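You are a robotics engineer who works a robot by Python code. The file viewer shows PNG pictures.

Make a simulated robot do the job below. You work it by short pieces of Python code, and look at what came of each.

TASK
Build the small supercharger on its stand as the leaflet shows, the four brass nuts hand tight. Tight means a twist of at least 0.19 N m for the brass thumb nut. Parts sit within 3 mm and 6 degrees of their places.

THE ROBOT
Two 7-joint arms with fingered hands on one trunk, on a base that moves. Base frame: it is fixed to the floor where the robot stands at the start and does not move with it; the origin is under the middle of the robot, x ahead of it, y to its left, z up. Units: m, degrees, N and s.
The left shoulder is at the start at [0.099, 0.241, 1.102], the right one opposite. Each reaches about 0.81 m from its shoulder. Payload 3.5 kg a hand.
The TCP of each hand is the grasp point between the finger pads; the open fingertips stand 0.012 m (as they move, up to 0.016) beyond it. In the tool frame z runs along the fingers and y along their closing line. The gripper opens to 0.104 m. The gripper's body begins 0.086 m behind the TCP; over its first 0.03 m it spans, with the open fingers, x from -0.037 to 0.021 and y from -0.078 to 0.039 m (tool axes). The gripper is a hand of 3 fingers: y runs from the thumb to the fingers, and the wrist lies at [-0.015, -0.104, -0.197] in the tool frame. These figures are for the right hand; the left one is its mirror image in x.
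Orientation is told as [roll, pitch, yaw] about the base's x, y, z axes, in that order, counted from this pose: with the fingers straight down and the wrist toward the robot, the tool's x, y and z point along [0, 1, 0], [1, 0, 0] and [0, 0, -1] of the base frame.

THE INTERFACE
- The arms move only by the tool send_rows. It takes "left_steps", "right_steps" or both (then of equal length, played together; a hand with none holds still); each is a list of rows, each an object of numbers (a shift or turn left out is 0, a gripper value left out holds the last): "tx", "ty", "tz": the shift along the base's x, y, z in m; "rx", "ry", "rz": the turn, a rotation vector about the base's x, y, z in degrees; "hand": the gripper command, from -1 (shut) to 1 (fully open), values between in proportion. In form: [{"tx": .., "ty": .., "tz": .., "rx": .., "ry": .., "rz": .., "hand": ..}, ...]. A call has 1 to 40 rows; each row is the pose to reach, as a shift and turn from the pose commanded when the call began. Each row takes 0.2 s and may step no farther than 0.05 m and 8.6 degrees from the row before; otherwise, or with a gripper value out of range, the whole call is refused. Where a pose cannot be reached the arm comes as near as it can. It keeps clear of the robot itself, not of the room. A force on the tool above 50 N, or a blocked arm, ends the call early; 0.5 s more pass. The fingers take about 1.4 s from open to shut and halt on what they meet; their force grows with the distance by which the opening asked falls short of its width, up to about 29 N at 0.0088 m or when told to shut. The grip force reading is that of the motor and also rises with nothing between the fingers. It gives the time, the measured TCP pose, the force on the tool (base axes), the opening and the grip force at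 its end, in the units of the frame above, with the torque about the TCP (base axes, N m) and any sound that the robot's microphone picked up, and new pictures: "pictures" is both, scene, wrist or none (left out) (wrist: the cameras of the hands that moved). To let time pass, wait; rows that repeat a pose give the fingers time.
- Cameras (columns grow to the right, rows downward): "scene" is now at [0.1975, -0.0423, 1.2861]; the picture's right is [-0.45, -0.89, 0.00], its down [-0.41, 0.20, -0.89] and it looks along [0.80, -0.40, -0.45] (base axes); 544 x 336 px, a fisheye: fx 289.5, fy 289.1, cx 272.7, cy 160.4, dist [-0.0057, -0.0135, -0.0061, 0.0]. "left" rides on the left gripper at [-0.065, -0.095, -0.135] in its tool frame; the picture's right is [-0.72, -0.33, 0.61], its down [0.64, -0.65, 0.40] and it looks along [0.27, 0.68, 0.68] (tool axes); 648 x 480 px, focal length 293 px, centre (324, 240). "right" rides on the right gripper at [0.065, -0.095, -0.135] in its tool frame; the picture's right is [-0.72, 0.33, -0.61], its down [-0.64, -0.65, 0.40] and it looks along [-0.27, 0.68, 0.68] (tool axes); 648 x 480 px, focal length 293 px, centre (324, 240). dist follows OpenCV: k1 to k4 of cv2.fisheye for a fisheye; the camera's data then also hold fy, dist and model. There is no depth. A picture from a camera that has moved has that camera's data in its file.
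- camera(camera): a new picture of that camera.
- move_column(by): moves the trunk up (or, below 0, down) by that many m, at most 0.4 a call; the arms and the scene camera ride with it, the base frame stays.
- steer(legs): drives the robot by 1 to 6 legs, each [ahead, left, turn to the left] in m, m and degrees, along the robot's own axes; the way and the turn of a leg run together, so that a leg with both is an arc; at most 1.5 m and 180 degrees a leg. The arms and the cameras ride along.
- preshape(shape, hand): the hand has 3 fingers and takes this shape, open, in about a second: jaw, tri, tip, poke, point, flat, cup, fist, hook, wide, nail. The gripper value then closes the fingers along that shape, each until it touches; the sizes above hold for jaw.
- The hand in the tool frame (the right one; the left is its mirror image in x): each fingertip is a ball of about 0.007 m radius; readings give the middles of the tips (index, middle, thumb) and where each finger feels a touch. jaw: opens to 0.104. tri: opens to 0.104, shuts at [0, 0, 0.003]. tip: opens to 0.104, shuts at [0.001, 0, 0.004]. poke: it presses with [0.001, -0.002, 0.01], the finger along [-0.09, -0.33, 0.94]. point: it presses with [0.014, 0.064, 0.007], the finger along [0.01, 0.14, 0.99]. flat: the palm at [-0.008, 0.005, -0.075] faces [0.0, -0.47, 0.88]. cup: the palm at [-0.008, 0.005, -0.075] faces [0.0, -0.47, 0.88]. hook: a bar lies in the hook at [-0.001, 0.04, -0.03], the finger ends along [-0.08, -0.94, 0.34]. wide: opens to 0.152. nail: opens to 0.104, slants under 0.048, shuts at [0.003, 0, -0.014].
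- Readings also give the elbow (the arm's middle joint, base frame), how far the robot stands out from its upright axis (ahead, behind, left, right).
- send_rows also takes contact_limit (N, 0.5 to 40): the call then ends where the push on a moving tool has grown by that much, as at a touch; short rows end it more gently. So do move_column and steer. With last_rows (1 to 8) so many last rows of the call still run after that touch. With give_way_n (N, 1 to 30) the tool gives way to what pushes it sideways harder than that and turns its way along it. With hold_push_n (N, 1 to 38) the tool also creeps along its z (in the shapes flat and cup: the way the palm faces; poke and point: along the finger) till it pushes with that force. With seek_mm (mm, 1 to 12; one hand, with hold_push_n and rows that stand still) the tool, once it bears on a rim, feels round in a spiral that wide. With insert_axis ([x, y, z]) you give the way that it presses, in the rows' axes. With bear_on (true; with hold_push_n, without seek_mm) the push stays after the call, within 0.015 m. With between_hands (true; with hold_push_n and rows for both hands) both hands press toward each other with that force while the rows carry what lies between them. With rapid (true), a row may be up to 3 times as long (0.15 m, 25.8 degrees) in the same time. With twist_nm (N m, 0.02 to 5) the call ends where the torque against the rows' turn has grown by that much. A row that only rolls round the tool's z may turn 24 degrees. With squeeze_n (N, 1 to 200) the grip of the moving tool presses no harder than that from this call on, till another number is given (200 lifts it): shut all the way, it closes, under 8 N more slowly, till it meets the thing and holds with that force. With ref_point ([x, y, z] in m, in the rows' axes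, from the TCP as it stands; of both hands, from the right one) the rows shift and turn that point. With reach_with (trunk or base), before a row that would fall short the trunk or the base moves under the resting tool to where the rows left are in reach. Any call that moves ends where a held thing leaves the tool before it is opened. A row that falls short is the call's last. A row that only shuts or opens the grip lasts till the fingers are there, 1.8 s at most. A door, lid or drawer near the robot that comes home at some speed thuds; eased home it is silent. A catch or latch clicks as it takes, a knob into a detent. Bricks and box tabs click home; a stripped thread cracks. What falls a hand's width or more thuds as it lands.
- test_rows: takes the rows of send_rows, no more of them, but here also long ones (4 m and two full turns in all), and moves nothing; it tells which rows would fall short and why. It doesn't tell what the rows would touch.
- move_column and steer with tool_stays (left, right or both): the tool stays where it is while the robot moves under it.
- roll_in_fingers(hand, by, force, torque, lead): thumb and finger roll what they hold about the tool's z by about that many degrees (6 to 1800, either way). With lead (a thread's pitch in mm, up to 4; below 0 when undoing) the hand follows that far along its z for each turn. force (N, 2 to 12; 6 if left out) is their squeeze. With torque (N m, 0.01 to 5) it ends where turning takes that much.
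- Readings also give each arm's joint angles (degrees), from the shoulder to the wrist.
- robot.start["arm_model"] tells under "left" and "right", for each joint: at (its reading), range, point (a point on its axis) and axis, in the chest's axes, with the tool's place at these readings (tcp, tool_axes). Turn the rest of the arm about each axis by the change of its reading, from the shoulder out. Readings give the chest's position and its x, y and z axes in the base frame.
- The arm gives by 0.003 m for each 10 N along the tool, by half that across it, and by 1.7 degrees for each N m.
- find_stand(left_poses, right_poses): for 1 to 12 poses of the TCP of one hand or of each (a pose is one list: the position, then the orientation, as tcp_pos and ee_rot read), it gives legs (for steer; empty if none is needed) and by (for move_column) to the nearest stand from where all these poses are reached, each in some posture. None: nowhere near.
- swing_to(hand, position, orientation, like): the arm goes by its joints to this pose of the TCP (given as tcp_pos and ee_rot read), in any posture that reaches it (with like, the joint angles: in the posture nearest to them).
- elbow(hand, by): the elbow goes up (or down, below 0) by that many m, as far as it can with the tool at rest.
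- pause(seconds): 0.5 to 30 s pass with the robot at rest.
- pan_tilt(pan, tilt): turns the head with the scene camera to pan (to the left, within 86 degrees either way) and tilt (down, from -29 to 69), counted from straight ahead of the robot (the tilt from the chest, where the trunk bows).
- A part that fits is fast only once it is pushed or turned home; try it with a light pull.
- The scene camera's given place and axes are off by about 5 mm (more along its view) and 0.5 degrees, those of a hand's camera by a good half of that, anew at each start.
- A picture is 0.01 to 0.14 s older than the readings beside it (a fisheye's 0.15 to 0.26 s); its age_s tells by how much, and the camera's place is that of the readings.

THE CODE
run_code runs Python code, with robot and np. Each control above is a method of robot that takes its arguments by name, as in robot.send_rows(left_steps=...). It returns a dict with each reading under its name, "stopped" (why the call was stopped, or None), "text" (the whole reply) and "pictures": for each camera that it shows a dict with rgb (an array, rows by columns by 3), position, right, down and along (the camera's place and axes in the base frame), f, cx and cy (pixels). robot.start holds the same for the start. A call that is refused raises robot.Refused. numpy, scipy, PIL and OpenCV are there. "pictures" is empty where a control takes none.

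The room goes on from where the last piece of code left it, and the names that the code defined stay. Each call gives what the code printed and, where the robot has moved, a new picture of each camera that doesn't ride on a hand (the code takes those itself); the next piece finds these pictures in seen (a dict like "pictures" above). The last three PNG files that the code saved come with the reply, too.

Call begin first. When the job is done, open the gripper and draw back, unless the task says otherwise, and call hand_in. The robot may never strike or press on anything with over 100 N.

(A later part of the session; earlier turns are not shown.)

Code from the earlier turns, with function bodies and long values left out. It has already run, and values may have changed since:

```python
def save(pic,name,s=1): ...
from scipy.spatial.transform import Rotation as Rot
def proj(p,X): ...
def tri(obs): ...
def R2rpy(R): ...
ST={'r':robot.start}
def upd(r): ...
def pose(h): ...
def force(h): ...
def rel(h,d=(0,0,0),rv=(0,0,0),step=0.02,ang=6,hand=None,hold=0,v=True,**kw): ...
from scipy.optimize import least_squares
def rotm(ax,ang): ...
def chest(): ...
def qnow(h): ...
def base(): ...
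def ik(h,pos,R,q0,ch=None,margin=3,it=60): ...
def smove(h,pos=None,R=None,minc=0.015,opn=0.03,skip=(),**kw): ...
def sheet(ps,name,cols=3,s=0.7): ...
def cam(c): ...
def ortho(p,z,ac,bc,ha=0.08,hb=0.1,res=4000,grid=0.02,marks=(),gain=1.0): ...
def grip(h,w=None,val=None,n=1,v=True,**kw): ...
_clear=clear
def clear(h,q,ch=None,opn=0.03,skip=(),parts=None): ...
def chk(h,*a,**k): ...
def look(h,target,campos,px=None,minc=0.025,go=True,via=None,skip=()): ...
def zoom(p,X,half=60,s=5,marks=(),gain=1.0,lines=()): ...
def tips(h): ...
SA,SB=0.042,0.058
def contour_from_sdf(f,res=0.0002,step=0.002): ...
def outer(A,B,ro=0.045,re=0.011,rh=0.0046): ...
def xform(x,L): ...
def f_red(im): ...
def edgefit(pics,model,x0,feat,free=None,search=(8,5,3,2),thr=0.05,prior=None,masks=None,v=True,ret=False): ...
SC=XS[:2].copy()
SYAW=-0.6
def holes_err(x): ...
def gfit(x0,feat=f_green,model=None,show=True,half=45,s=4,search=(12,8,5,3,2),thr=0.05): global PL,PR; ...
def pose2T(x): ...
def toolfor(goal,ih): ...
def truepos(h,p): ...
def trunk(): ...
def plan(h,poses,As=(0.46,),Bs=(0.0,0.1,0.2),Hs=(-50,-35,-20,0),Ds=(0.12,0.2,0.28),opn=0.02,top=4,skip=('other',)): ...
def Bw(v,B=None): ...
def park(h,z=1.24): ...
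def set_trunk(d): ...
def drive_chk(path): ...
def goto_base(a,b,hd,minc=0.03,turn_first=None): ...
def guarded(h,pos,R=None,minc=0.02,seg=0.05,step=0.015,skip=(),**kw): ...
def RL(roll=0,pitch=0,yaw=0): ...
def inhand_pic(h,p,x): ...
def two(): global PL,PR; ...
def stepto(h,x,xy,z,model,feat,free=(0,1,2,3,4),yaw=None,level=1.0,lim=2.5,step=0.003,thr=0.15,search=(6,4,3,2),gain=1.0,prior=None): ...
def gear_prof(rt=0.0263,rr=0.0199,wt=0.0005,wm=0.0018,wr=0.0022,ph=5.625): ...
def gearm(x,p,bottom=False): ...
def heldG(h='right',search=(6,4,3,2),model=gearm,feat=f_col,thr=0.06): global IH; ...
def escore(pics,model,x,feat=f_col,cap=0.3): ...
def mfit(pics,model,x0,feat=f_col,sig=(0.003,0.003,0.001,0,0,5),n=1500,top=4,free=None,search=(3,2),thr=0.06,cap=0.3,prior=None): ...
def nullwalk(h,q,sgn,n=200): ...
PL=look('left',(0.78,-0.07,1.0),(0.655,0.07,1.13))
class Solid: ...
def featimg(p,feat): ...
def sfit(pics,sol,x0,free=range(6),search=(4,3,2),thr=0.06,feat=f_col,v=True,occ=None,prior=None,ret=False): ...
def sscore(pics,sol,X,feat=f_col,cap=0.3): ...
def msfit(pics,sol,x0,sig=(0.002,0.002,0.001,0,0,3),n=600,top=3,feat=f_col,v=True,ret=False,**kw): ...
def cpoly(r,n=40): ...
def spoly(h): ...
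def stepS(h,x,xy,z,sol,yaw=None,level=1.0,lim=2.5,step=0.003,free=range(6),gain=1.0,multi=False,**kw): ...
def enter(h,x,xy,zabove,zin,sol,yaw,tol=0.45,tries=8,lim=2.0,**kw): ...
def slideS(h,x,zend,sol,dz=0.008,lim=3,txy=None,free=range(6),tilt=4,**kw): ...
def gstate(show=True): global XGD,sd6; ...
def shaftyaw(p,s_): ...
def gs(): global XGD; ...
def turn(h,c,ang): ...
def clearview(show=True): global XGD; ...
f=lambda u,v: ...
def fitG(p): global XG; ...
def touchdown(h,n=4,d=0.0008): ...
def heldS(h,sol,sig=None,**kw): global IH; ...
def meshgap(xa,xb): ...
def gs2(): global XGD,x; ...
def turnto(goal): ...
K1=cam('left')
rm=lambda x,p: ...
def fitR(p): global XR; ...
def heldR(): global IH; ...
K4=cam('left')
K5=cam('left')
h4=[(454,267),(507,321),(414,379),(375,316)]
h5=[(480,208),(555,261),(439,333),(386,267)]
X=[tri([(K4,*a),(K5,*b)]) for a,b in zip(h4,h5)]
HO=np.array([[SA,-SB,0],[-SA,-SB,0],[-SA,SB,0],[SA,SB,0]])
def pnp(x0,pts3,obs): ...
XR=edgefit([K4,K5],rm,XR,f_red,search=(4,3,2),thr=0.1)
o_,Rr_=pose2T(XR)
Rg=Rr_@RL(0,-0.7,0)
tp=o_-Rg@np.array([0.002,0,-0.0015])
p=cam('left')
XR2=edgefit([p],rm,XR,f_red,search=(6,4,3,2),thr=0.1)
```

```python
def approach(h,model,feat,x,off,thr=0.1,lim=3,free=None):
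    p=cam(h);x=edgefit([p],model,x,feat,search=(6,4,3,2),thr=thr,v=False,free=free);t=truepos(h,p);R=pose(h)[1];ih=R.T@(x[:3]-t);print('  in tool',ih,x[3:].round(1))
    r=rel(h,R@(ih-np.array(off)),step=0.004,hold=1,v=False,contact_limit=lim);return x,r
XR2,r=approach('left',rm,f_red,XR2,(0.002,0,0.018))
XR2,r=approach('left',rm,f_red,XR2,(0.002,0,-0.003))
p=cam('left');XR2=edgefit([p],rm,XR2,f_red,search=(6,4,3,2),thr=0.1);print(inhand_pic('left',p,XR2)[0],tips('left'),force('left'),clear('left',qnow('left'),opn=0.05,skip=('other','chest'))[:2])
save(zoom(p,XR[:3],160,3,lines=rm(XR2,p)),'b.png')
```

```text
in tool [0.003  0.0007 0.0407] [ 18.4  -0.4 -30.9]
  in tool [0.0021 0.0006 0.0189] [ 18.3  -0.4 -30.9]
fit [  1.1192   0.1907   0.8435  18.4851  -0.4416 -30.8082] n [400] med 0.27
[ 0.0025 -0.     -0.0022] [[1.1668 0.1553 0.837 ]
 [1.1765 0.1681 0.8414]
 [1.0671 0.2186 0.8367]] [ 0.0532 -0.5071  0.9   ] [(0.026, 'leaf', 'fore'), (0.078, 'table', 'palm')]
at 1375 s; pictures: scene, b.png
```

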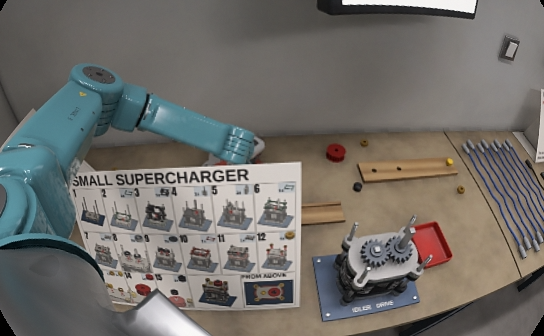

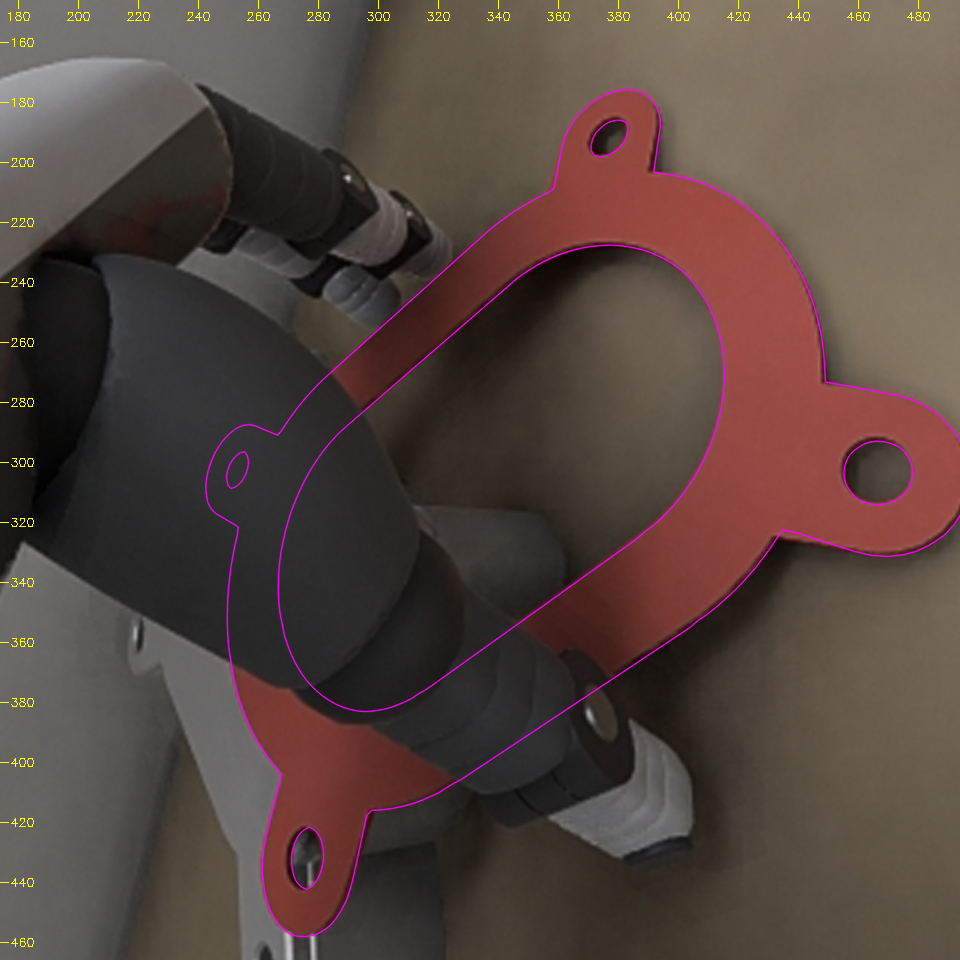

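```python
t,R=pose('left');r=rel('left',R@[0,0,0.002],hold=1,v=False,contact_limit=3)
r=grip('left',val=-1,n=3,squeeze_n=8)
IH=(np.array([0.0025,0,-0.004]),R.T@pose2T(XR2)[1]);p,x=heldR()
r=rel('left',R@[0,0,-0.012]+[0,0,0.012],step=0.004,hold=1)
p,x=heldR()
r=upd(robot.pause(seconds=4));p,x=heldR();print(r.get('left_touch'))
save(zoom(p,x[:3],160,3,lines=rm(x,p)),'b.png')
```

```text
w 0.0821 gf 8.2 tips [[-0.0055, 0.0512, 0.0044], [0.0107, 0.0461, 0.0042], [0.0001, -0.0476, 0.0033]] {'left_touch': [[-0.0061, 0.0465, -0.008], [0.0108, 0.0465, -0.0077], [0.0003, -0.0423, -0.0071]]}
held [ 0.0019  0.0033 -0.0075] [ 19.3  -2.2 -32.7] 0.3 398 0.0821 8.2
l [1.1188 0.1863 0.8613] [ 18.6  -1.2 -30.6] F [ 0.8  0.  -0.5] M [ 0.03  0.01 -0.01] w 0.0819 gf 8.4 q [  85   57 -117   94   29  -54   76] 
   > left_touch: [[-0.0075, 0.0455, -0.0075], [0.0107, 0.0469, -0.0079], [0.0002, -0.0437, -0.0046]] | left joints allow a turn about the tool's z of: [30.0, -120.0] | stops so far: 1
held [ 0.0022  0.003  -0.0075] [ 22.9  -2.1 -32.4] 0.27 404 0.0819 8.4
held [ 0.0017  0.0028 -0.0074] [ 22.6  -2.3 -31.8] 0.27 402 0.082 8.4
[[-0.0066, 0.046, -0.007], [0.0114, 0.0467, -0.0073], [-0.0009, -0.0431, -0.0051]]
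at 1383 s; pictures: scene, b.png
```

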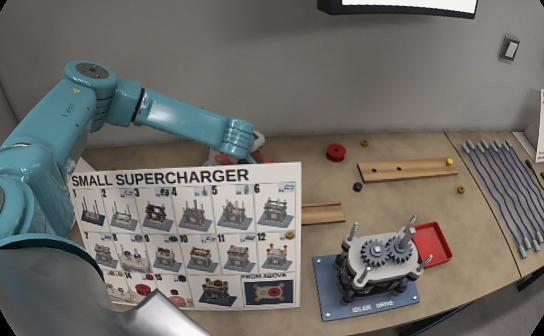

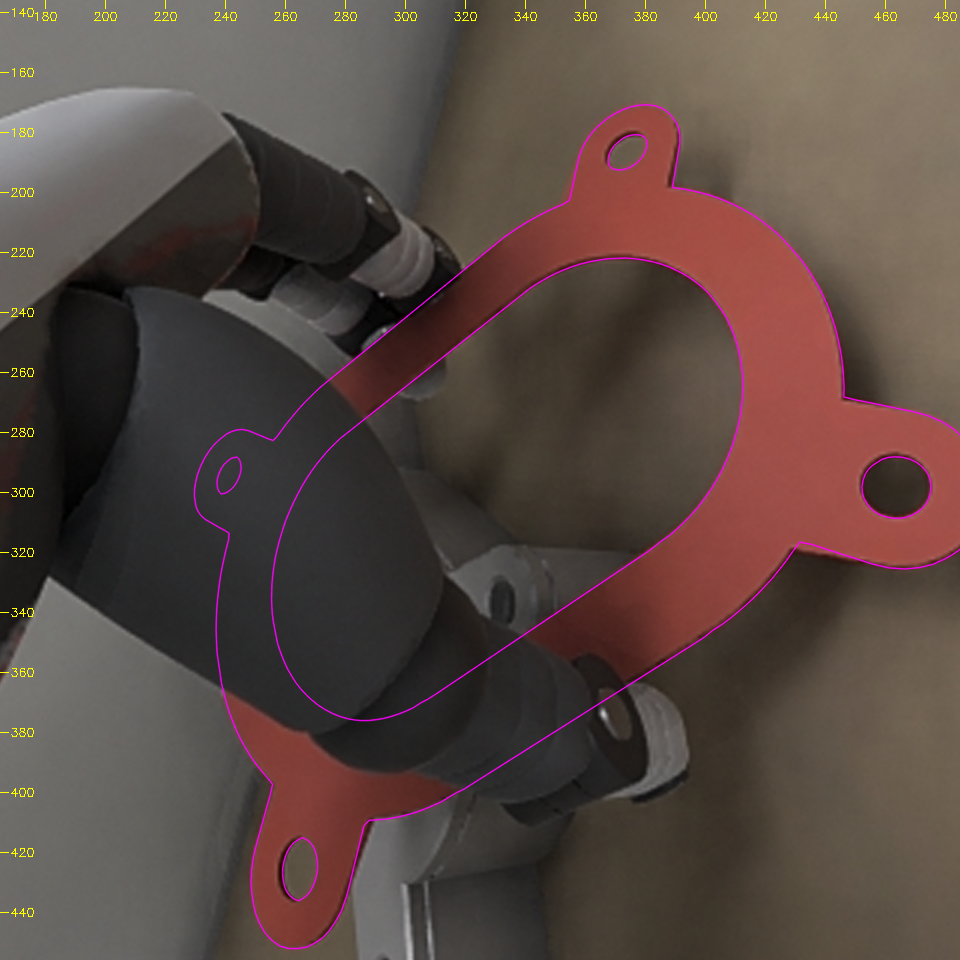

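```python
guarded('left',(1.12,0.15,0.91),RL(5,0,-25),step=0.01);p,x=heldR()
guarded('left',(1.11,0.15,0.93),RL(-3,0,-25),step=0.01);p,x=heldR()
guarded('left',(1.10,0.20,1.02),RL(-3,0,-30),step=0.012);p,x=heldR()
guarded('left',(1.06,0.25,1.14),RL(-3,0,-40),step=0.012);p,x=heldR()
guarded('left',(0.98,0.27,1.20),RL(-3,0,-45),step=0.012);p,x=heldR()
```

```text
l [1.1189 0.1505 0.9113] [  4.8  -0.3 -24.8] F [0.2 0.4 0. ] M [-0.05  0.    0.04] w 0.0807 gf 7.6 q [  91   59 -113   95   43  -50   74] 
   clear [(0.064, 'leaf', 'fore'), (0.087, 'wall', 'fing')]
held [ 0.0015  0.003  -0.0072] [  7.4  -2.2 -26.2] 0.2 402 0.0807 7.6
l [1.1119 0.1493 0.9268] [ -2.8   0.2 -25.1] F [ 0.6  0.3 -0.5] M [-0.   -0.02  0.03] w 0.0783 gf 8.2 q [  92   64 -111   97   48  -45   72] 
   clear [(0.071, 'leaf', 'fore'), (0.095, 'wall', 'fing')]
held [ 0.0019  0.0031 -0.008 ] [  0.9  -1.  -26.7] 0.2 401 0.0783 8.2
l [1.0997 0.1989 1.0183] [ -3.    0.  -29.9] F [-0.3  0.   0.5] M [0.06 0.01 0.01] w 0.0783 gf 7.4 q [ 102   78 -106  108   62  -52   51] 
   clear [(0.086, 'leaf', 'cam'), (0.11, 'wall', 'fing')]
held [ 0.0019  0.0034 -0.0083] [  1.   -1.2 -31.4] 0.16 403 0.0783 7.4
l [1.0617 0.2492 1.1408] [ -2.9  -0.2 -40. ] F [ 0.3  0.1 -0.4] M [ 0.03 -0.01 -0.02] w 0.0787 gf 8.3 q [113  90 -92 115  83 -70  27] 
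   clear [(0.123, 'leaf', 'thumb'), (0.15, 'monitor', 'palm')]
held [ 0.0014  0.0032 -0.0081] [  2.1  -1.4 -41.4] 0.16 404 0.0787 8.3
l [0.979  0.272  1.2001] [ -3.2   0.2 -45. ] F [-0.5  1.3 -0.6] M [-0.01  0.02  0.  ] w 0.0788 gf 8.0 q [119  96 -80 127  94 -84  28] 
   clear [(0.104, 'leaf', 'thumb'), (0.171, 'monitor', 'fing')]
held [ 0.0018  0.0031 -0.0079] [  1.9  -1.6 -46.8] 0.2 399 0.0788 8.0
at 1398 s; pictures: scene
```

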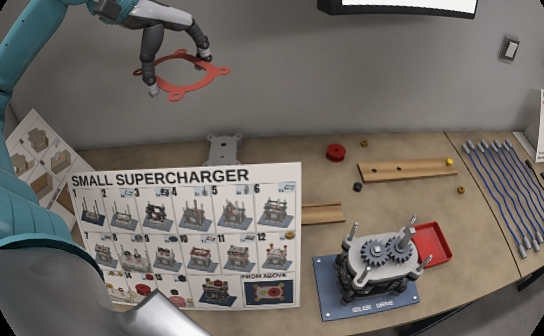

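```python
goto_base(0.30,0.05,-40)
print(pose('left')[0]);p,x=heldR()
guarded('left',(0.80,0.05,1.16),RL(-4,0,-25),step=0.012)
def steer_stay(h,a,b,hd):
    B=base();dh=hd-B[2]
    if abs(dh)>2.5: r=upd(robot.steer(legs=[[0.0,0.0,float(dh)]],tool_stays=h));print(r['stopped'],base(),qnow(h))
    B=base();d=Rot.from_euler('z',-B[2],degrees=True).apply([a-B[0],b-B[1],0])
    if np.linalg.norm(d)>0.012: r=upd(robot.steer(legs=[[float(d[0]),float(d[1]),0.0]],tool_stays=h));print(r['stopped'],base(),qnow(h))
steer_stay('left',0.28,-0.02,-20)
guarded('left',(0.79,0.0,1.14),RL(-4,0,-5),step=0.012)
steer_stay('left',0.28,-0.14,0)
r=upd(robot.move_column(by=float(0.12-trunk()),tool_stays='left'));r=upd(robot.pan_tilt(pan=5,tilt=45))
p,x=heldR();print(pose('left')[0],qnow('left'),trunk())
```

```text
base [  0.3051   0.0489 -39.5   ] (0.094, 'leaf', 'fing', 'left')
[0.8309 0.1223 1.1998]
held [ 0.0019  0.0033 -0.0083] [  2.   -1.6 -46.8] 0.19 401 0.0788 7.9
l [0.8014 0.0511 1.1591] [ -4.3  -0.3 -24.9] F [ 0.1 -0.7  0.3] M [ 0.01  0.   -0.01] w 0.0788 gf 8.6 q [112  83 -83 139  75 -88  71] 
   clear [(0.084, 'leaf', 'fing'), (0.145, 'monitor', 'fing')]
None [  0.3017   0.0503 -20.2   ] [109.4  52.1 -86.7 121.7  73.  -79.3  68.5]
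None [  0.2789  -0.0197 -20.6   ] [107.8  65.1 -84.7 122.3  76.1 -76.4  56.2]
l [0.7897 0.0017 1.139 ] [-3.9  0.1 -5.1] F [ 0.3 -0.  -0.4] M [ 0.03 -0.02 -0.02] w 0.0788 gf 8.3 q [107  51 -87 124  66 -91  89] 
   clear [(0.1, 'leaf', 'fing'), (0.122, 'studs', 'thumb')]
None [ 0.2762 -0.0231  0.3   ] [104.9  21.8 -87.  102.1  65.4 -82.3  78.4]
None [ 0.2861 -0.1391  0.3   ] [103.3  42.8 -84.9 112.9  67.5 -79.1  68.3]
held [ 0.0015  0.0031 -0.0078] [ 1.9 -1.8 -6.5] 0.23 379 0.0797 8.2
[ 0.7895 -0.0021  1.1414] [108.6  42.5 -82.  112.5  72.4 -83.1  67.2] 0.12
at 1419 s; pictures: scene
```

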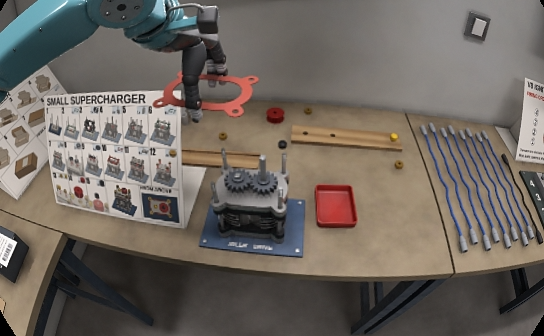

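```python
pos,R=toolfor(np.r_[SC,1.06,0,0,SYAW],IH);print(pos,R2rpy(R))
guarded('left',pos,R,minc=0.005,step=0.01);p,x=heldR()
guarded('right',Bw((0.38,-0.30,1.15)),RL(0,0,10))
PR=look('right',(0.78,-0.058,0.99),(0.66,-0.20,1.11))
x=gfit(x,f_red,rm,show=False,thr=0.1)
x,ok=stepto('left',x,SC,1.02,rm,f_red,free=range(6),yaw=SYAW,thr=0.1,step=0.005)
x,ok=stepto('left',x,SC,1.005,rm,f_red,free=range(6),yaw=SYAW,thr=0.1)
print(holes_err(x).tolist())
sheet([zoom(p,x[:3],200,2,lines=rm(x,p)) for p in (PR,PL)],'a.png',2,1)
```

```text
[ 0.7777 -0.0601  1.0525] [-5.7672  2.1059  1.192 ]
l [ 0.7795 -0.061   1.0519] [-6.1  1.9  1.4] F [-0.4  1.1 -0.1] M [-0.01  0.01 -0.02] w 0.0797 gf 8.1 q [100  33 -88 115  60 -83  86] 
   clear [(0.04, 'shaft', 'fing'), (0.059, 'studs', 'fing')]
held [ 0.0016  0.003  -0.008 ] [-0.2 -0.  -0.3] 0.22 403 0.0797 8.1
r [ 0.6659 -0.4361  1.1507] [ 0.   0.3 10. ] F [ 0.4  0.3 -0.8] M [ 0.02 -0.03  0.01] w 0.0058 gf 0.0 q [ 68  76 -27 136  84 -94  45] 
   clear [(0.126, 'chest', 'cam'), (0.271, 'other', 'cam')]
look [ 0.778  -0.1731  0.9769] [20. -9. 19.] (0.052, 'studs', 'fing') [ 51.3  32.1 -52.4 115.6  38.4 -66.1  50.9]
reg right [-0.5 -1.4  0.2] 0.29 317
reg left [ 0.7 -1.   0.2] 0.27 283
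fit [ 0.7802 -0.0575  1.0597 -0.3415 -0.1102 -0.2379] n [419] med 0.33
fit [ 0.7806 -0.0574  1.0595 -0.208  -0.093  -0.2351] n [403] med 0.22
fit [ 0.7805 -0.0573  1.0596 -0.3082 -0.1294 -0.2563] n [418, 403] med 0.28
[[-0.8, 0.2, 59.2], [-0.8, 0.7, 59.4], [-0.1, 0.7, 60.0], [-0.1, 0.2, 59.8]]
[-0.5 -0.8] 1.0216 [-0.1  0.  -0.6] 0.34 893 F [ 0.1 -0.6  0.9] 0.0797 8.0
[ 0.3 -0.5] 1.0039 [ 0.1 -0.1 -0.6] 0.28 887 F [-0.2 -0.4  0.4] 0.0797 7.8
[[0.3, -0.5, 3.9], [0.3, -0.5, 4.0], [0.4, -0.5, 3.9], [0.4, -0.6, 3.8]]
at 1434 s; pictures: scene, a.png
```

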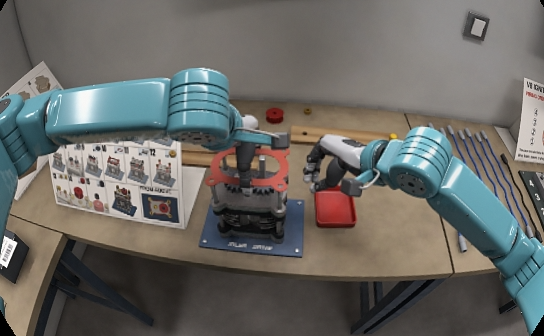

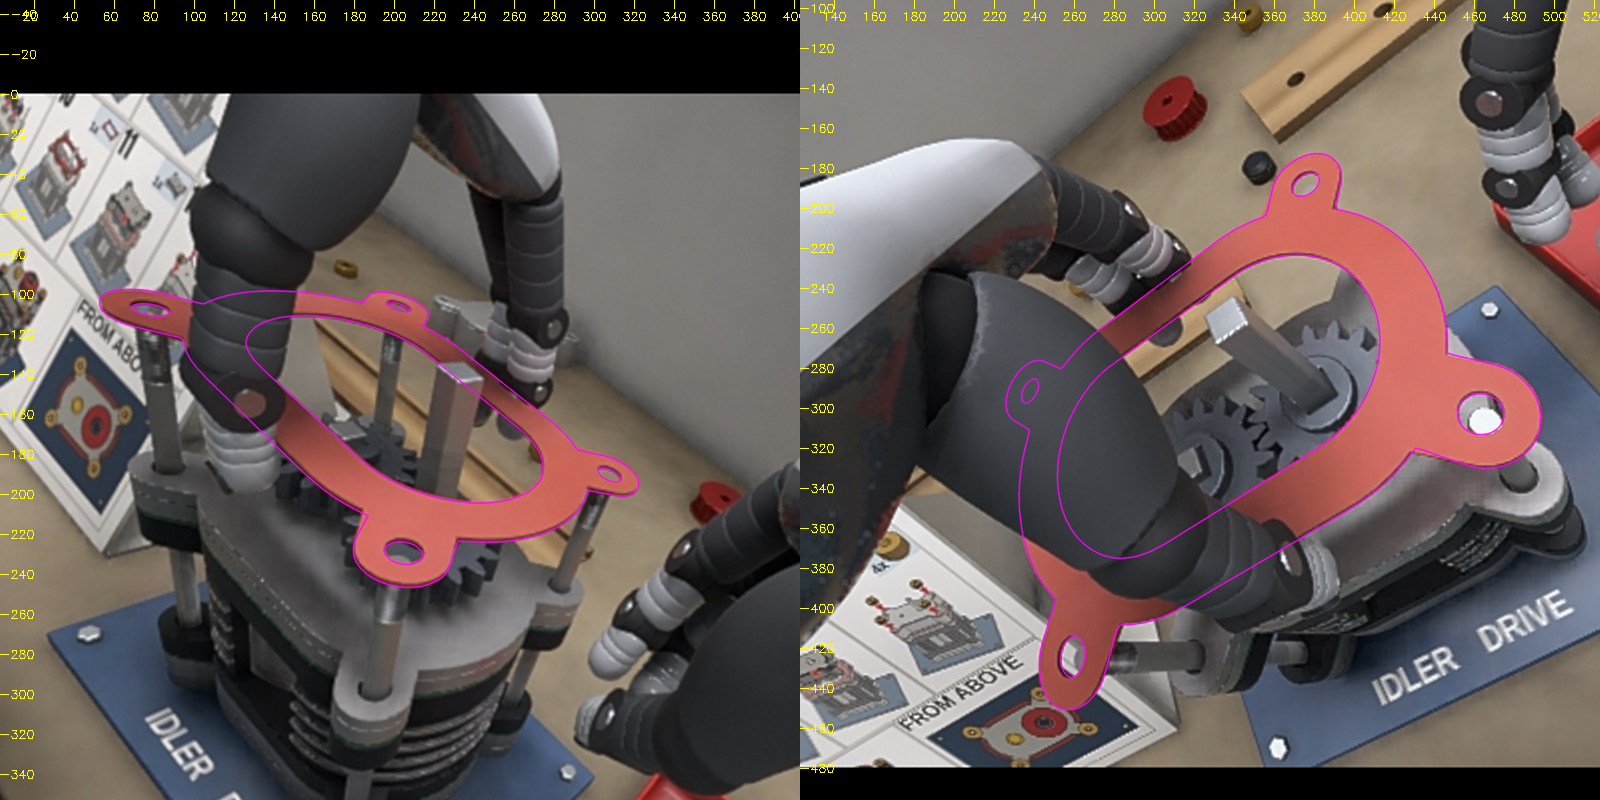

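```python
for z in (1.001,0.997,0.992,0.987,0.984,0.980,0.976,0.971):
    x,ok=stepto('left',x,SC,z,rm,f_red,free=range(6),yaw=SYAW,thr=0.1,level=0.5,gain=0.7,step=0.002,lim=2)
    if not ok or abs(x[3:5]).max()>3:break
sheet([zoom(p,x[:3],200,2,lines=rm(x,p)) for p in (PR,PL)],'a.png',2,1)
```

```text
[0.6 0.5] 0.9998 [ 0.  -0.1 -0.6] 0.35 881 F [-0.2  0.8  0.8] 0.0797 8.3
[ 0.6 -0.1] 0.9984 [ 0.2 -0.1 -0.6] 0.33 873 F [ 0.4 -0.2 -0.6] 0.0797 8.0
[-0.6  0.7] 0.9923 [ 0.3 -0.1 -0.6] 0.32 802 F [ 0.5  0.3 -0.3] 0.0794 8.1
[-0.3 -0.2] 0.9872 [ 0.5 -0.1 -0.6] 0.33 787 F [ 0.2 -0.2 -0.1] 0.0794 8.3
[-0.5  0.3] 0.9839 [ 0.1  0.3 -0.6] 0.35 786 F [ 0.3 -1.4 -1.1] 0.0794 7.8
[ 0.7 -0.3] 0.9796 [ 0.2  0.2 -0.7] 0.4 782 F [-0.5  0.7  0.1] 0.0794 8.2
[-0.1 -0.6] 0.9759 [ 0.5  0.3 -0.6] 0.36 701 F [ 0.1 -0.1 -0.4] 0.0794 7.5
[0.6 0.3] 0.972 [ 2.4  1.5 -0.7] 0.44 692 F [-0.5 -0.8 -0.5] 0.0743 7.9
at 1442 s; pictures: scene, a.png
```

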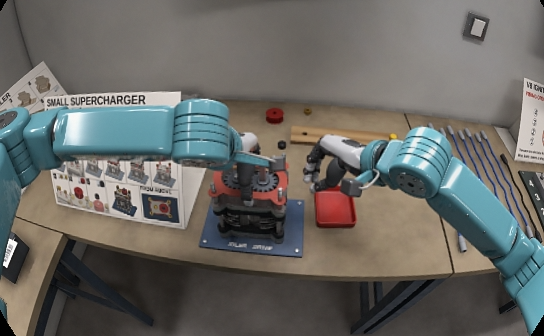

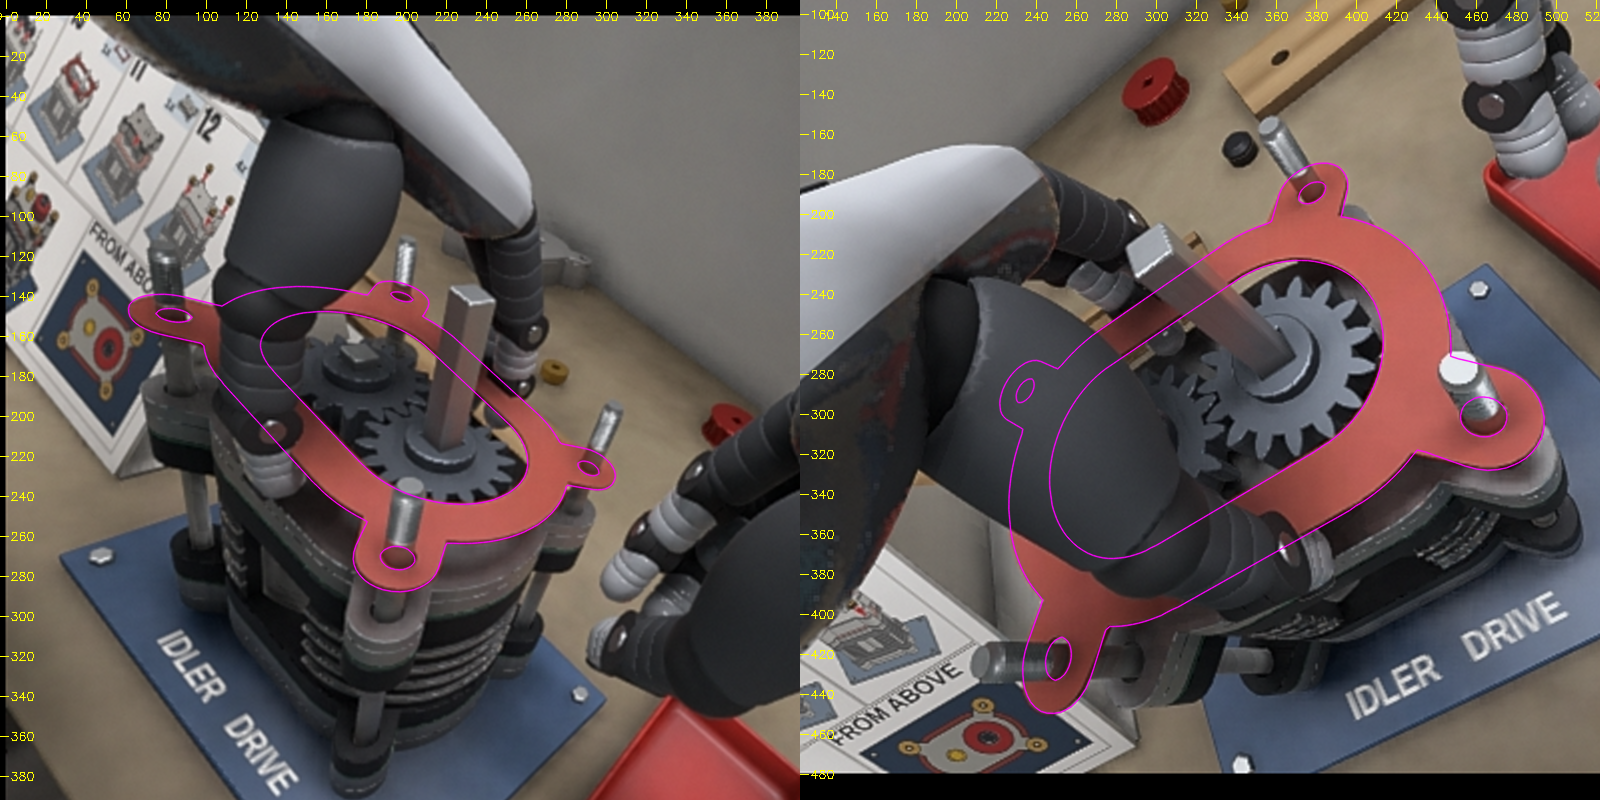

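```python
r=rel('left',(0,0,-0.002),step=0.001,hold=1,contact_limit=2,v=False)
r=grip('left',val=1,n=2)
two();x=edgefit([PR,PL],rm,np.r_[SC,0.947,0,0,SYAW],f_red,search=(8,5,3,2),thr=0.1)
sheet([zoom(p,x[:3],200,2,lines=rm(x,p)) for p in (PR,PL)],'a.png',2,1)
```

```text
l [ 0.7794 -0.0624  0.9618] [-6.6  1.6  1.2] F [-0.7 -0.1 -0.6] M [ 0.04 -0.03  0.  ] w 0.0667 gf 7.5 q [ 90  33 -95 114  46 -76  90] STOP stopped in row 3 (left hand): the force on the tool changed by as much as was asked; the commanded pose now lies on the row's line, as far along as the tool got
   > left_touch: [[-0.0067, 0.0457, -0.0084], [0.0115, 0.0474, -0.0126], [0.0, -0.0412, -0.0154]] | left joints allow a turn about the tool's z of: [210.0, -110.0] | stops so far: 1 | stopped in row 3 (left hand): the force on the tool changed by as much as was asked; the commanded pose now lies on the row's line, as far along as the tool got
w 0.1029 gf 0.1 tips [[-0.006, 0.057, 0.0024], [0.0103, 0.059, 0.0038], [0.0001, -0.0592, 0.0019]] {}
fit [ 0.7816 -0.0579  0.9474  0.2346 -0.1808 -0.9538] n [314, 291] med 0.23
at 1445 s; pictures: scene, a.png
```

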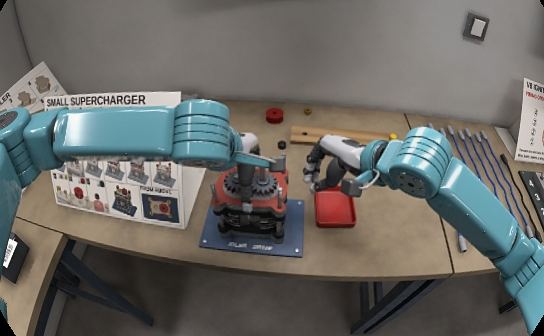

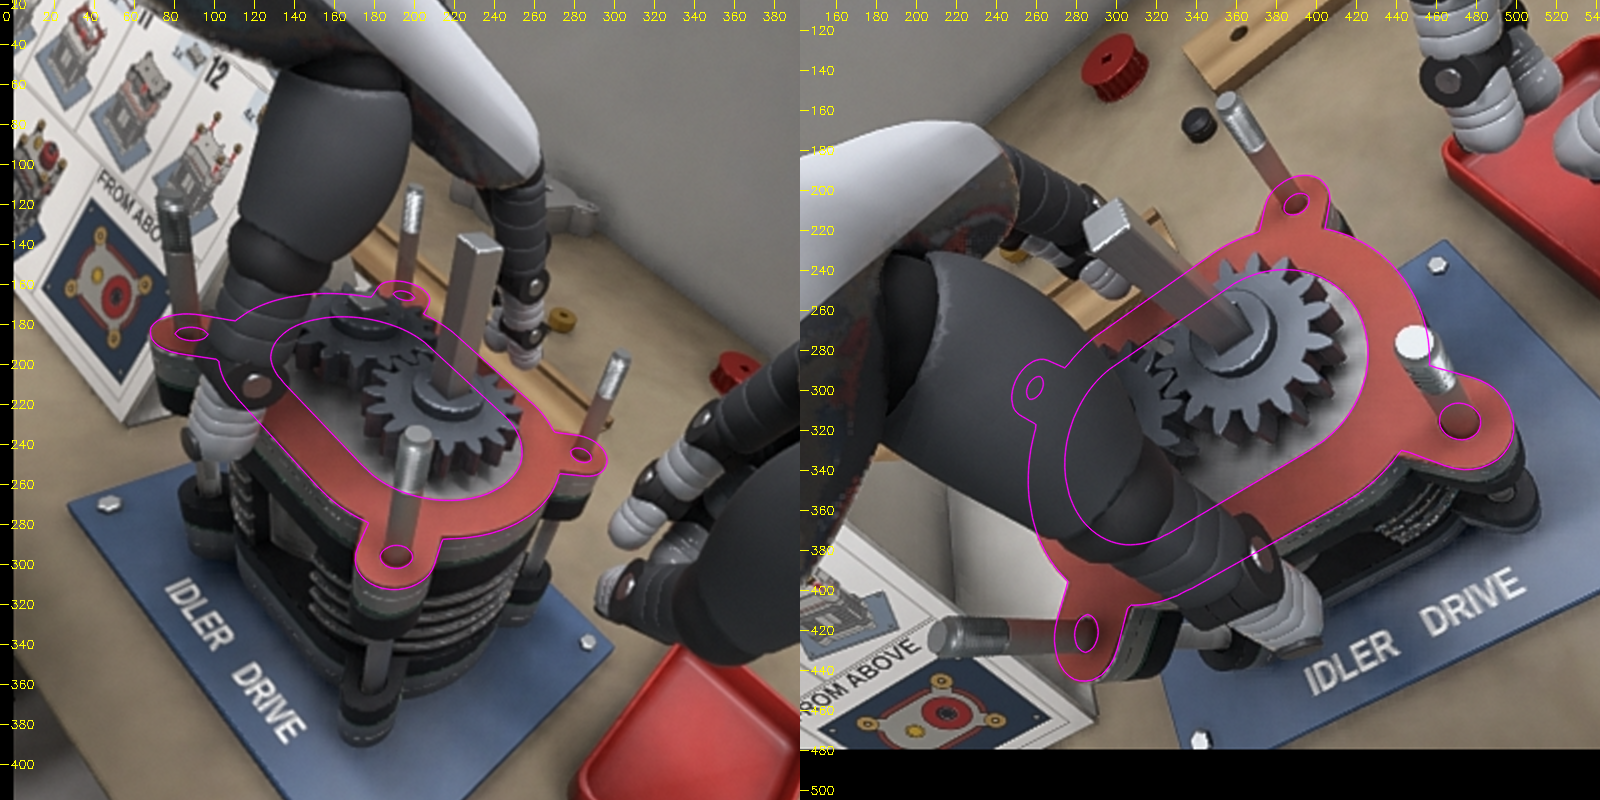

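```python
t,R=pose('left');r=rel('left',(0,0.008,0.10),step=0.01,hold=1,contact_limit=5,v=False)
guarded('left',(0.74,0.03,1.14),RL(0,0,0));park('left')
t,R=pose('right');smove('right',t+[-0.03,-0.05,0.07],R,minc=0.01,v=False,opn=0.01);park('right')
for ro in (0,-12,-22):
    print('right',ro);o=plan('right',[((1.178,0.25,0.845),RL(ro,0,89)),((1.16,0.24,0.90),RL(ro,0,89))],As=(0.46,),Bs=(0.1,0.16,0.22),Hs=(20,35,50,65),Ds=(0.04,0.1,0.16),opn=0.05,top=3)
print('left');o=plan('left',[((1.178,0.25,0.845),RL(0,0,-91)),((1.16,0.24,0.90),RL(0,0,-91))],As=(0.46,),Bs=(0.1,0.22),Hs=(-30,-50,-65),Ds=(0.12,0.2),opn=0.05,top=3)
```

```text
l [0.7406 0.0296 1.1401] [0.1 0.  0.2] F [ 0.1  0.  -0.5] M [ 0.04  0.01 -0.03] w 0.1029 gf 0.1 q [111  48 -82 125  72 -91  76] 
   clear [(0.107, 'leaf', 'fing'), (0.114, 'chest', 'fore')]
right 0
(34.0, (0.46, 0.1, 35, 0.04), (0.024, 'wall', 'fore'), 37) [[81, 31, -61, 39, 95, -66, -57], [83, 39, -61, 56, 94, -69, -45]]
(34.0, (0.46, 0.1, 50, 0.04), (0.024, 'wall', 'fore'), 53) [[69, 63, -59, 65, 104, -59, -49], [72, 69, -58, 76, 103, -62, -40]]
(34.0, (0.46, 0.1, 50, 0.1), (0.024, 'wall', 'fore'), 48) [[63, 54, -59, 50, 105, -56, -59], [65, 63, -60, 67, 103, -57, -47]]
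right -12
(67.0, (0.46, 0.1, 35, 0.1), (0.057, 'leaf', 'up'), 40) [[84, 32, -100, 42, 123, -38, -65], [94, 41, -106, 61, 117, -37, -51]]
(67.0, (0.46, 0.1, 50, 0.04), (0.057, 'wall', 'wrist'), 44) [[96, 70, -103, 80, 106, -35, -43], [104, 76, -103, 90, 100, -43, -34]]
(67.0, (0.46, 0.1, 50, 0.1), (0.057, 'wall', 'wrist'), 63) [[62, 62, -66, 68, 96, -41, -48], [66, 69, -67, 81, 92, -44, -38]]
right -22
(70.0, (0.46, 0.1, 35, 0.1), (0.064, 'monitor', 'up'), 41) [[84, 38, -100, 58, 100, -27, -47], [94, 45, -106, 73, 92, -29, -33]]
(70.0, (0.46, 0.1, 50, 0.04), (0.066, 'shaft', 'up'), 37) [[100, 73, -110, 90, 84, -27, -25], [108, 79, -108, 99, 81, -37, -22]]
(70.0, (0.46, 0.1, 50, 0.1), (0.069, 'wall', 'fing'), 53) [[63, 66, -74, 79, 79, -30, -33], [67, 73, -73, 91, 75, -36, -26]]
left
(np.float64(27.7), (0.46, 0.22, -50, 0.12), (0.02, 'wall', 'fore'), 15) [[73, 75, -99, 54, 149, -52, -90], [83, 83, -100, 69, 136, -52, -76]]
(np.float64(25.4), (0.46, 0.1, -50, 0.12), (0.02, 'leaf', 'up'), 11) [[47, 80, -76, 42, 153, -65, -105], [50, 92, -75, 62, 149, -60, -95]]
(np.float64(22.9), (0.46, 0.22, -65, 0.12), (0.02, 'wall', 'fore'), 6) [[108, 98, -141, 61, 157, -51, -99], [100, 108, -117, 75, 135, -54, -80]]
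at 1462 s; pictures: scene
```

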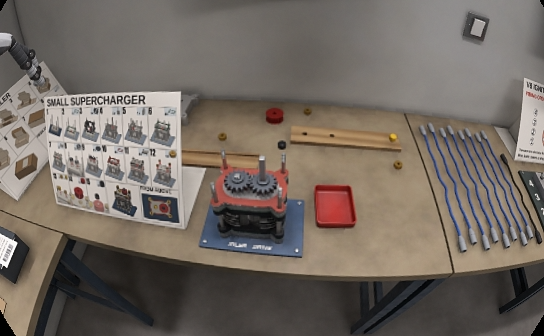

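```python
def stay_chk(h,path):
    B=base();c,Rc=chest();w=(9,);t,R=pose(h);q=qnow(h);o='left' if h=='right' else 'right';emax=0
    P=[B]+[np.array(p,float) for p in path]
    for p0,p1 in zip(P[:-1],P[1:]):
        for s in np.linspace(0,1,7)[1:]:
            p=p0+s*(p1-p0);Rz=rotm([0,0,1],np.radians(p[2]-B[2]));ch=(np.r_[p[:2],0]+Rz@(c-np.r_[B[:2],0]),Rz@Rc)
            q,e=ik(h,t,R,q,ch);emax=max(emax,e)
            w=min(w,_clear(h,q,ch,ST['r'][h+'_width']/2,('other',))[0]+(h,),_clear(o,qnow(o),ch,ST['r'][o+'_width']/2,('other',))[0]+(o,))
    return w,round(emax,4),q.round()
def steer_stay(h,a,b,hd,minc=0.025):
    B=base();w=stay_chk(h,[(B[0],B[1],hd),(a,b,hd)]);print(w)
    if w[0][0]<minc or w[1]>0.003: raise RuntimeError('refused')
    dh=hd-B[2]
    if abs(dh)>2.5: r=upd(robot.steer(legs=[[0.0,0.0,float(dh)]],tool_stays=h));print(r['stopped'],base(),qnow(h))
    B=base();d=Rot.from_euler('z',-B[2],degrees=True).apply([a-B[0],b-B[1],0])
    if np.linalg.norm(d)>0.012: r=upd(robot.steer(legs=[[float(d[0]),float(d[1]),0.0]],tool_stays=h));print(r['stopped'],base(),qnow(h))
set_trunk(0.10)
goto_base(0.30,0.0,0)
guarded('right',(0.85,-0.30,1.08),RL(0,0,10))
guarded('right',(0.97,-0.20,0.97),RL(0,0,25))
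print(drive_chk([(0.42,0.06,0),(0.42,0.06,20)]))
```

```text
trunk 0.092 None
base [ 0.2962 -0.0048  0.3   ] (0.212, 'leaf', 'fing', 'left')
r [ 0.8504 -0.3     1.0811] [-0.2  0.   9.9] F [-0.2 -0.7 -0.6] M [-0.03 -0.05 -0.01] w 0.0058 gf 0.0 q [ 72  53 -38 104  62 -90  27] 
   clear [(0.188, 'studs', 'fing'), (0.213, 'monitor', 'palm')]
r [ 0.9689 -0.2     0.9679] [-0.2  0.  25. ] F [0.7 1.2 0. ] M [0.   0.   0.02] w 0.0058 gf 0.0 q [ 74  27 -48  67  56 -70   2] 
   clear [(0.098, 'studs', 'cam'), (0.121, 'shaft', 'cam')]
(0.049, 'studs', 'up', 'right')
at 1476 s; pictures: scene
```

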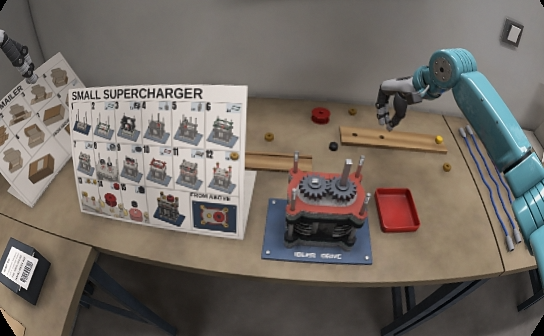

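```python
r=upd(robot.elbow(hand='right',by=0.05));print(qnow('right'),drive_chk([(0.42,0.06,0),(0.42,0.06,20)]))
goto_base(0.42,0.06,20,turn_first=False)
print(pose('right')[0],R2rpy(pose('right')[1]))
guarded('right',(1.12,0.12,0.96),RL(-5,0,65))
steer_stay('right',0.455,0.10,45)
r=upd(robot.pan_tilt(pan=-25,tilt=45))
guarded('right',(1.16,0.21,0.93),RL(-8,0,89))
r=grip('right',0.095,n=2)
V1=cam('right');save(V1,'b.png',1.5)
```

```text
[ 85.9  33.  -74.2  66.9  71.9 -57.9   8.5] (0.066, 'monitor', 'fore', 'right')
base [ 0.415  0.062 19.6  ] (0.066, 'monitor', 'fore', 'right')
[1.1163 0.1005 0.9681] [-0.3  0.1 44.7]
r [1.1197 0.1202 0.9592] [-4.8 -0.4 64.9] F [-0.7  0.4  0.6] M [-0.02  0.03  0.04] w 0.0058 gf 0.0 q [ 85  27 -70  56  82 -58 -23] 
   clear [(0.072, 'monitor', 'fore'), (0.086, 'shaft', 'up')]
((0.061, 'monitor', 'fore', 'right'), np.float64(0.0001), array([ 70.,  88., -69., 104.,  85., -46.,  -4.]))
None [ 0.4165  0.0645 45.    ] [ 71.6  76.5 -65.5  90.8  84.4 -51.5  -8.8]
None [ 0.4516  0.096  45.1   ] [ 67.8  86.9 -66.  103.3  85.  -47.1  -4.6]
r [1.1597 0.2103 0.9299] [-8.5 -0.2 88.9] F [-0.9 -0.4 -0.1] M [0.   0.05 0.  ] w 0.0058 gf 0.0 q [ 71  63 -63  75  96 -55 -43] 
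   clear [(0.068, 'wall', 'wrist'), (0.085, 'shaft', 'up')]
w 0.0947 gf 0.1 tips [[0.0061, 0.0541, 0.004], [-0.0112, 0.0548, 0.0045], [0.0006, -0.0555, 0.0033]] {}
at 1494 s; pictures: scene, b.png
```

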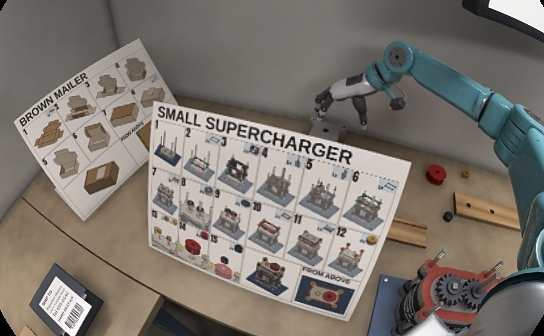

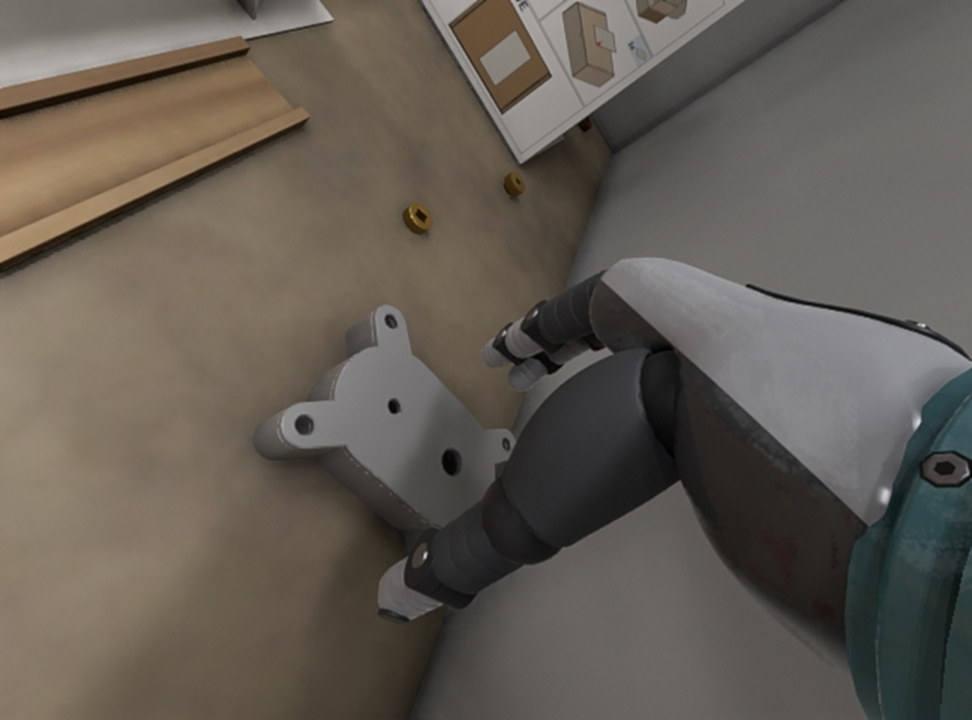

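```python
def cover_solid(ro=0.0375,H=0.036,re=0.0108,rh=0.0045):
    L=contour_from_sdf(lambda A,B:outer(A,B,ro,re,rh)&(np.hypot(A,B+0.024)>0.0075)&(np.hypot(A,B-0.024)>0.0042),step=0.003)
    L=sorted(L,key=lambda l:-np.ptp(l[:,1]));return Solid([(L,-H,0)],ds=0.003)
COV=cover_solid()
guarded('right',(1.178,0.25,0.90),RL(-8,0,89));V2=cam('right')
XC=msfit([V1,V2],COV,np.r_[1.178,0.25,0.856,0,0,88.5],sig=(0.003,0.003,0.002,0,0,1),free=[0,1,2,5],thr=0.04)
for ro in (0.0365,0.0375,0.0385):
    print(ro,[round(sscore([V1,V2],cover_solid(ro,H),XC,cap=0.2)[0],4) for H in (0.032,0.034,0.035,0.036,0.038)])
sheet([zoom(p,XC[:3],130,3,lines=COV(XC,p),gain=1.3) for p in (V1,V2)],'a.png',2,1)
```

```text
r [1.179  0.2497 0.9023] [-7.8  0.1 89.4] F [-0.3  0.5  0.3] M [ 0.01 -0.04 -0.01] w 0.0947 gf 0.1 q [ 72  52 -63  60  95 -56 -50] 
   clear [(0.046, 'wall', 'wrist'), (0.07, 'leaf', 'up')]
msfit [ 1.1788  0.2503  0.8555  0.      0.     88.1354] score 0.188 0.39 [411, 405]
0.0365 [np.float64(0.1235), np.float64(0.1257), np.float64(0.1265), np.float64(0.1277), np.float64(0.1282)]
0.0375 [np.float64(0.141), np.float64(0.1443), np.float64(0.1453), np.float64(0.1454), np.float64(0.1418)]
0.0385 [np.float64(0.143), np.float64(0.144), np.float64(0.1433), np.float64(0.1419), np.float64(0.1388)]
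at 1495 s; pictures: scene, a.png
```

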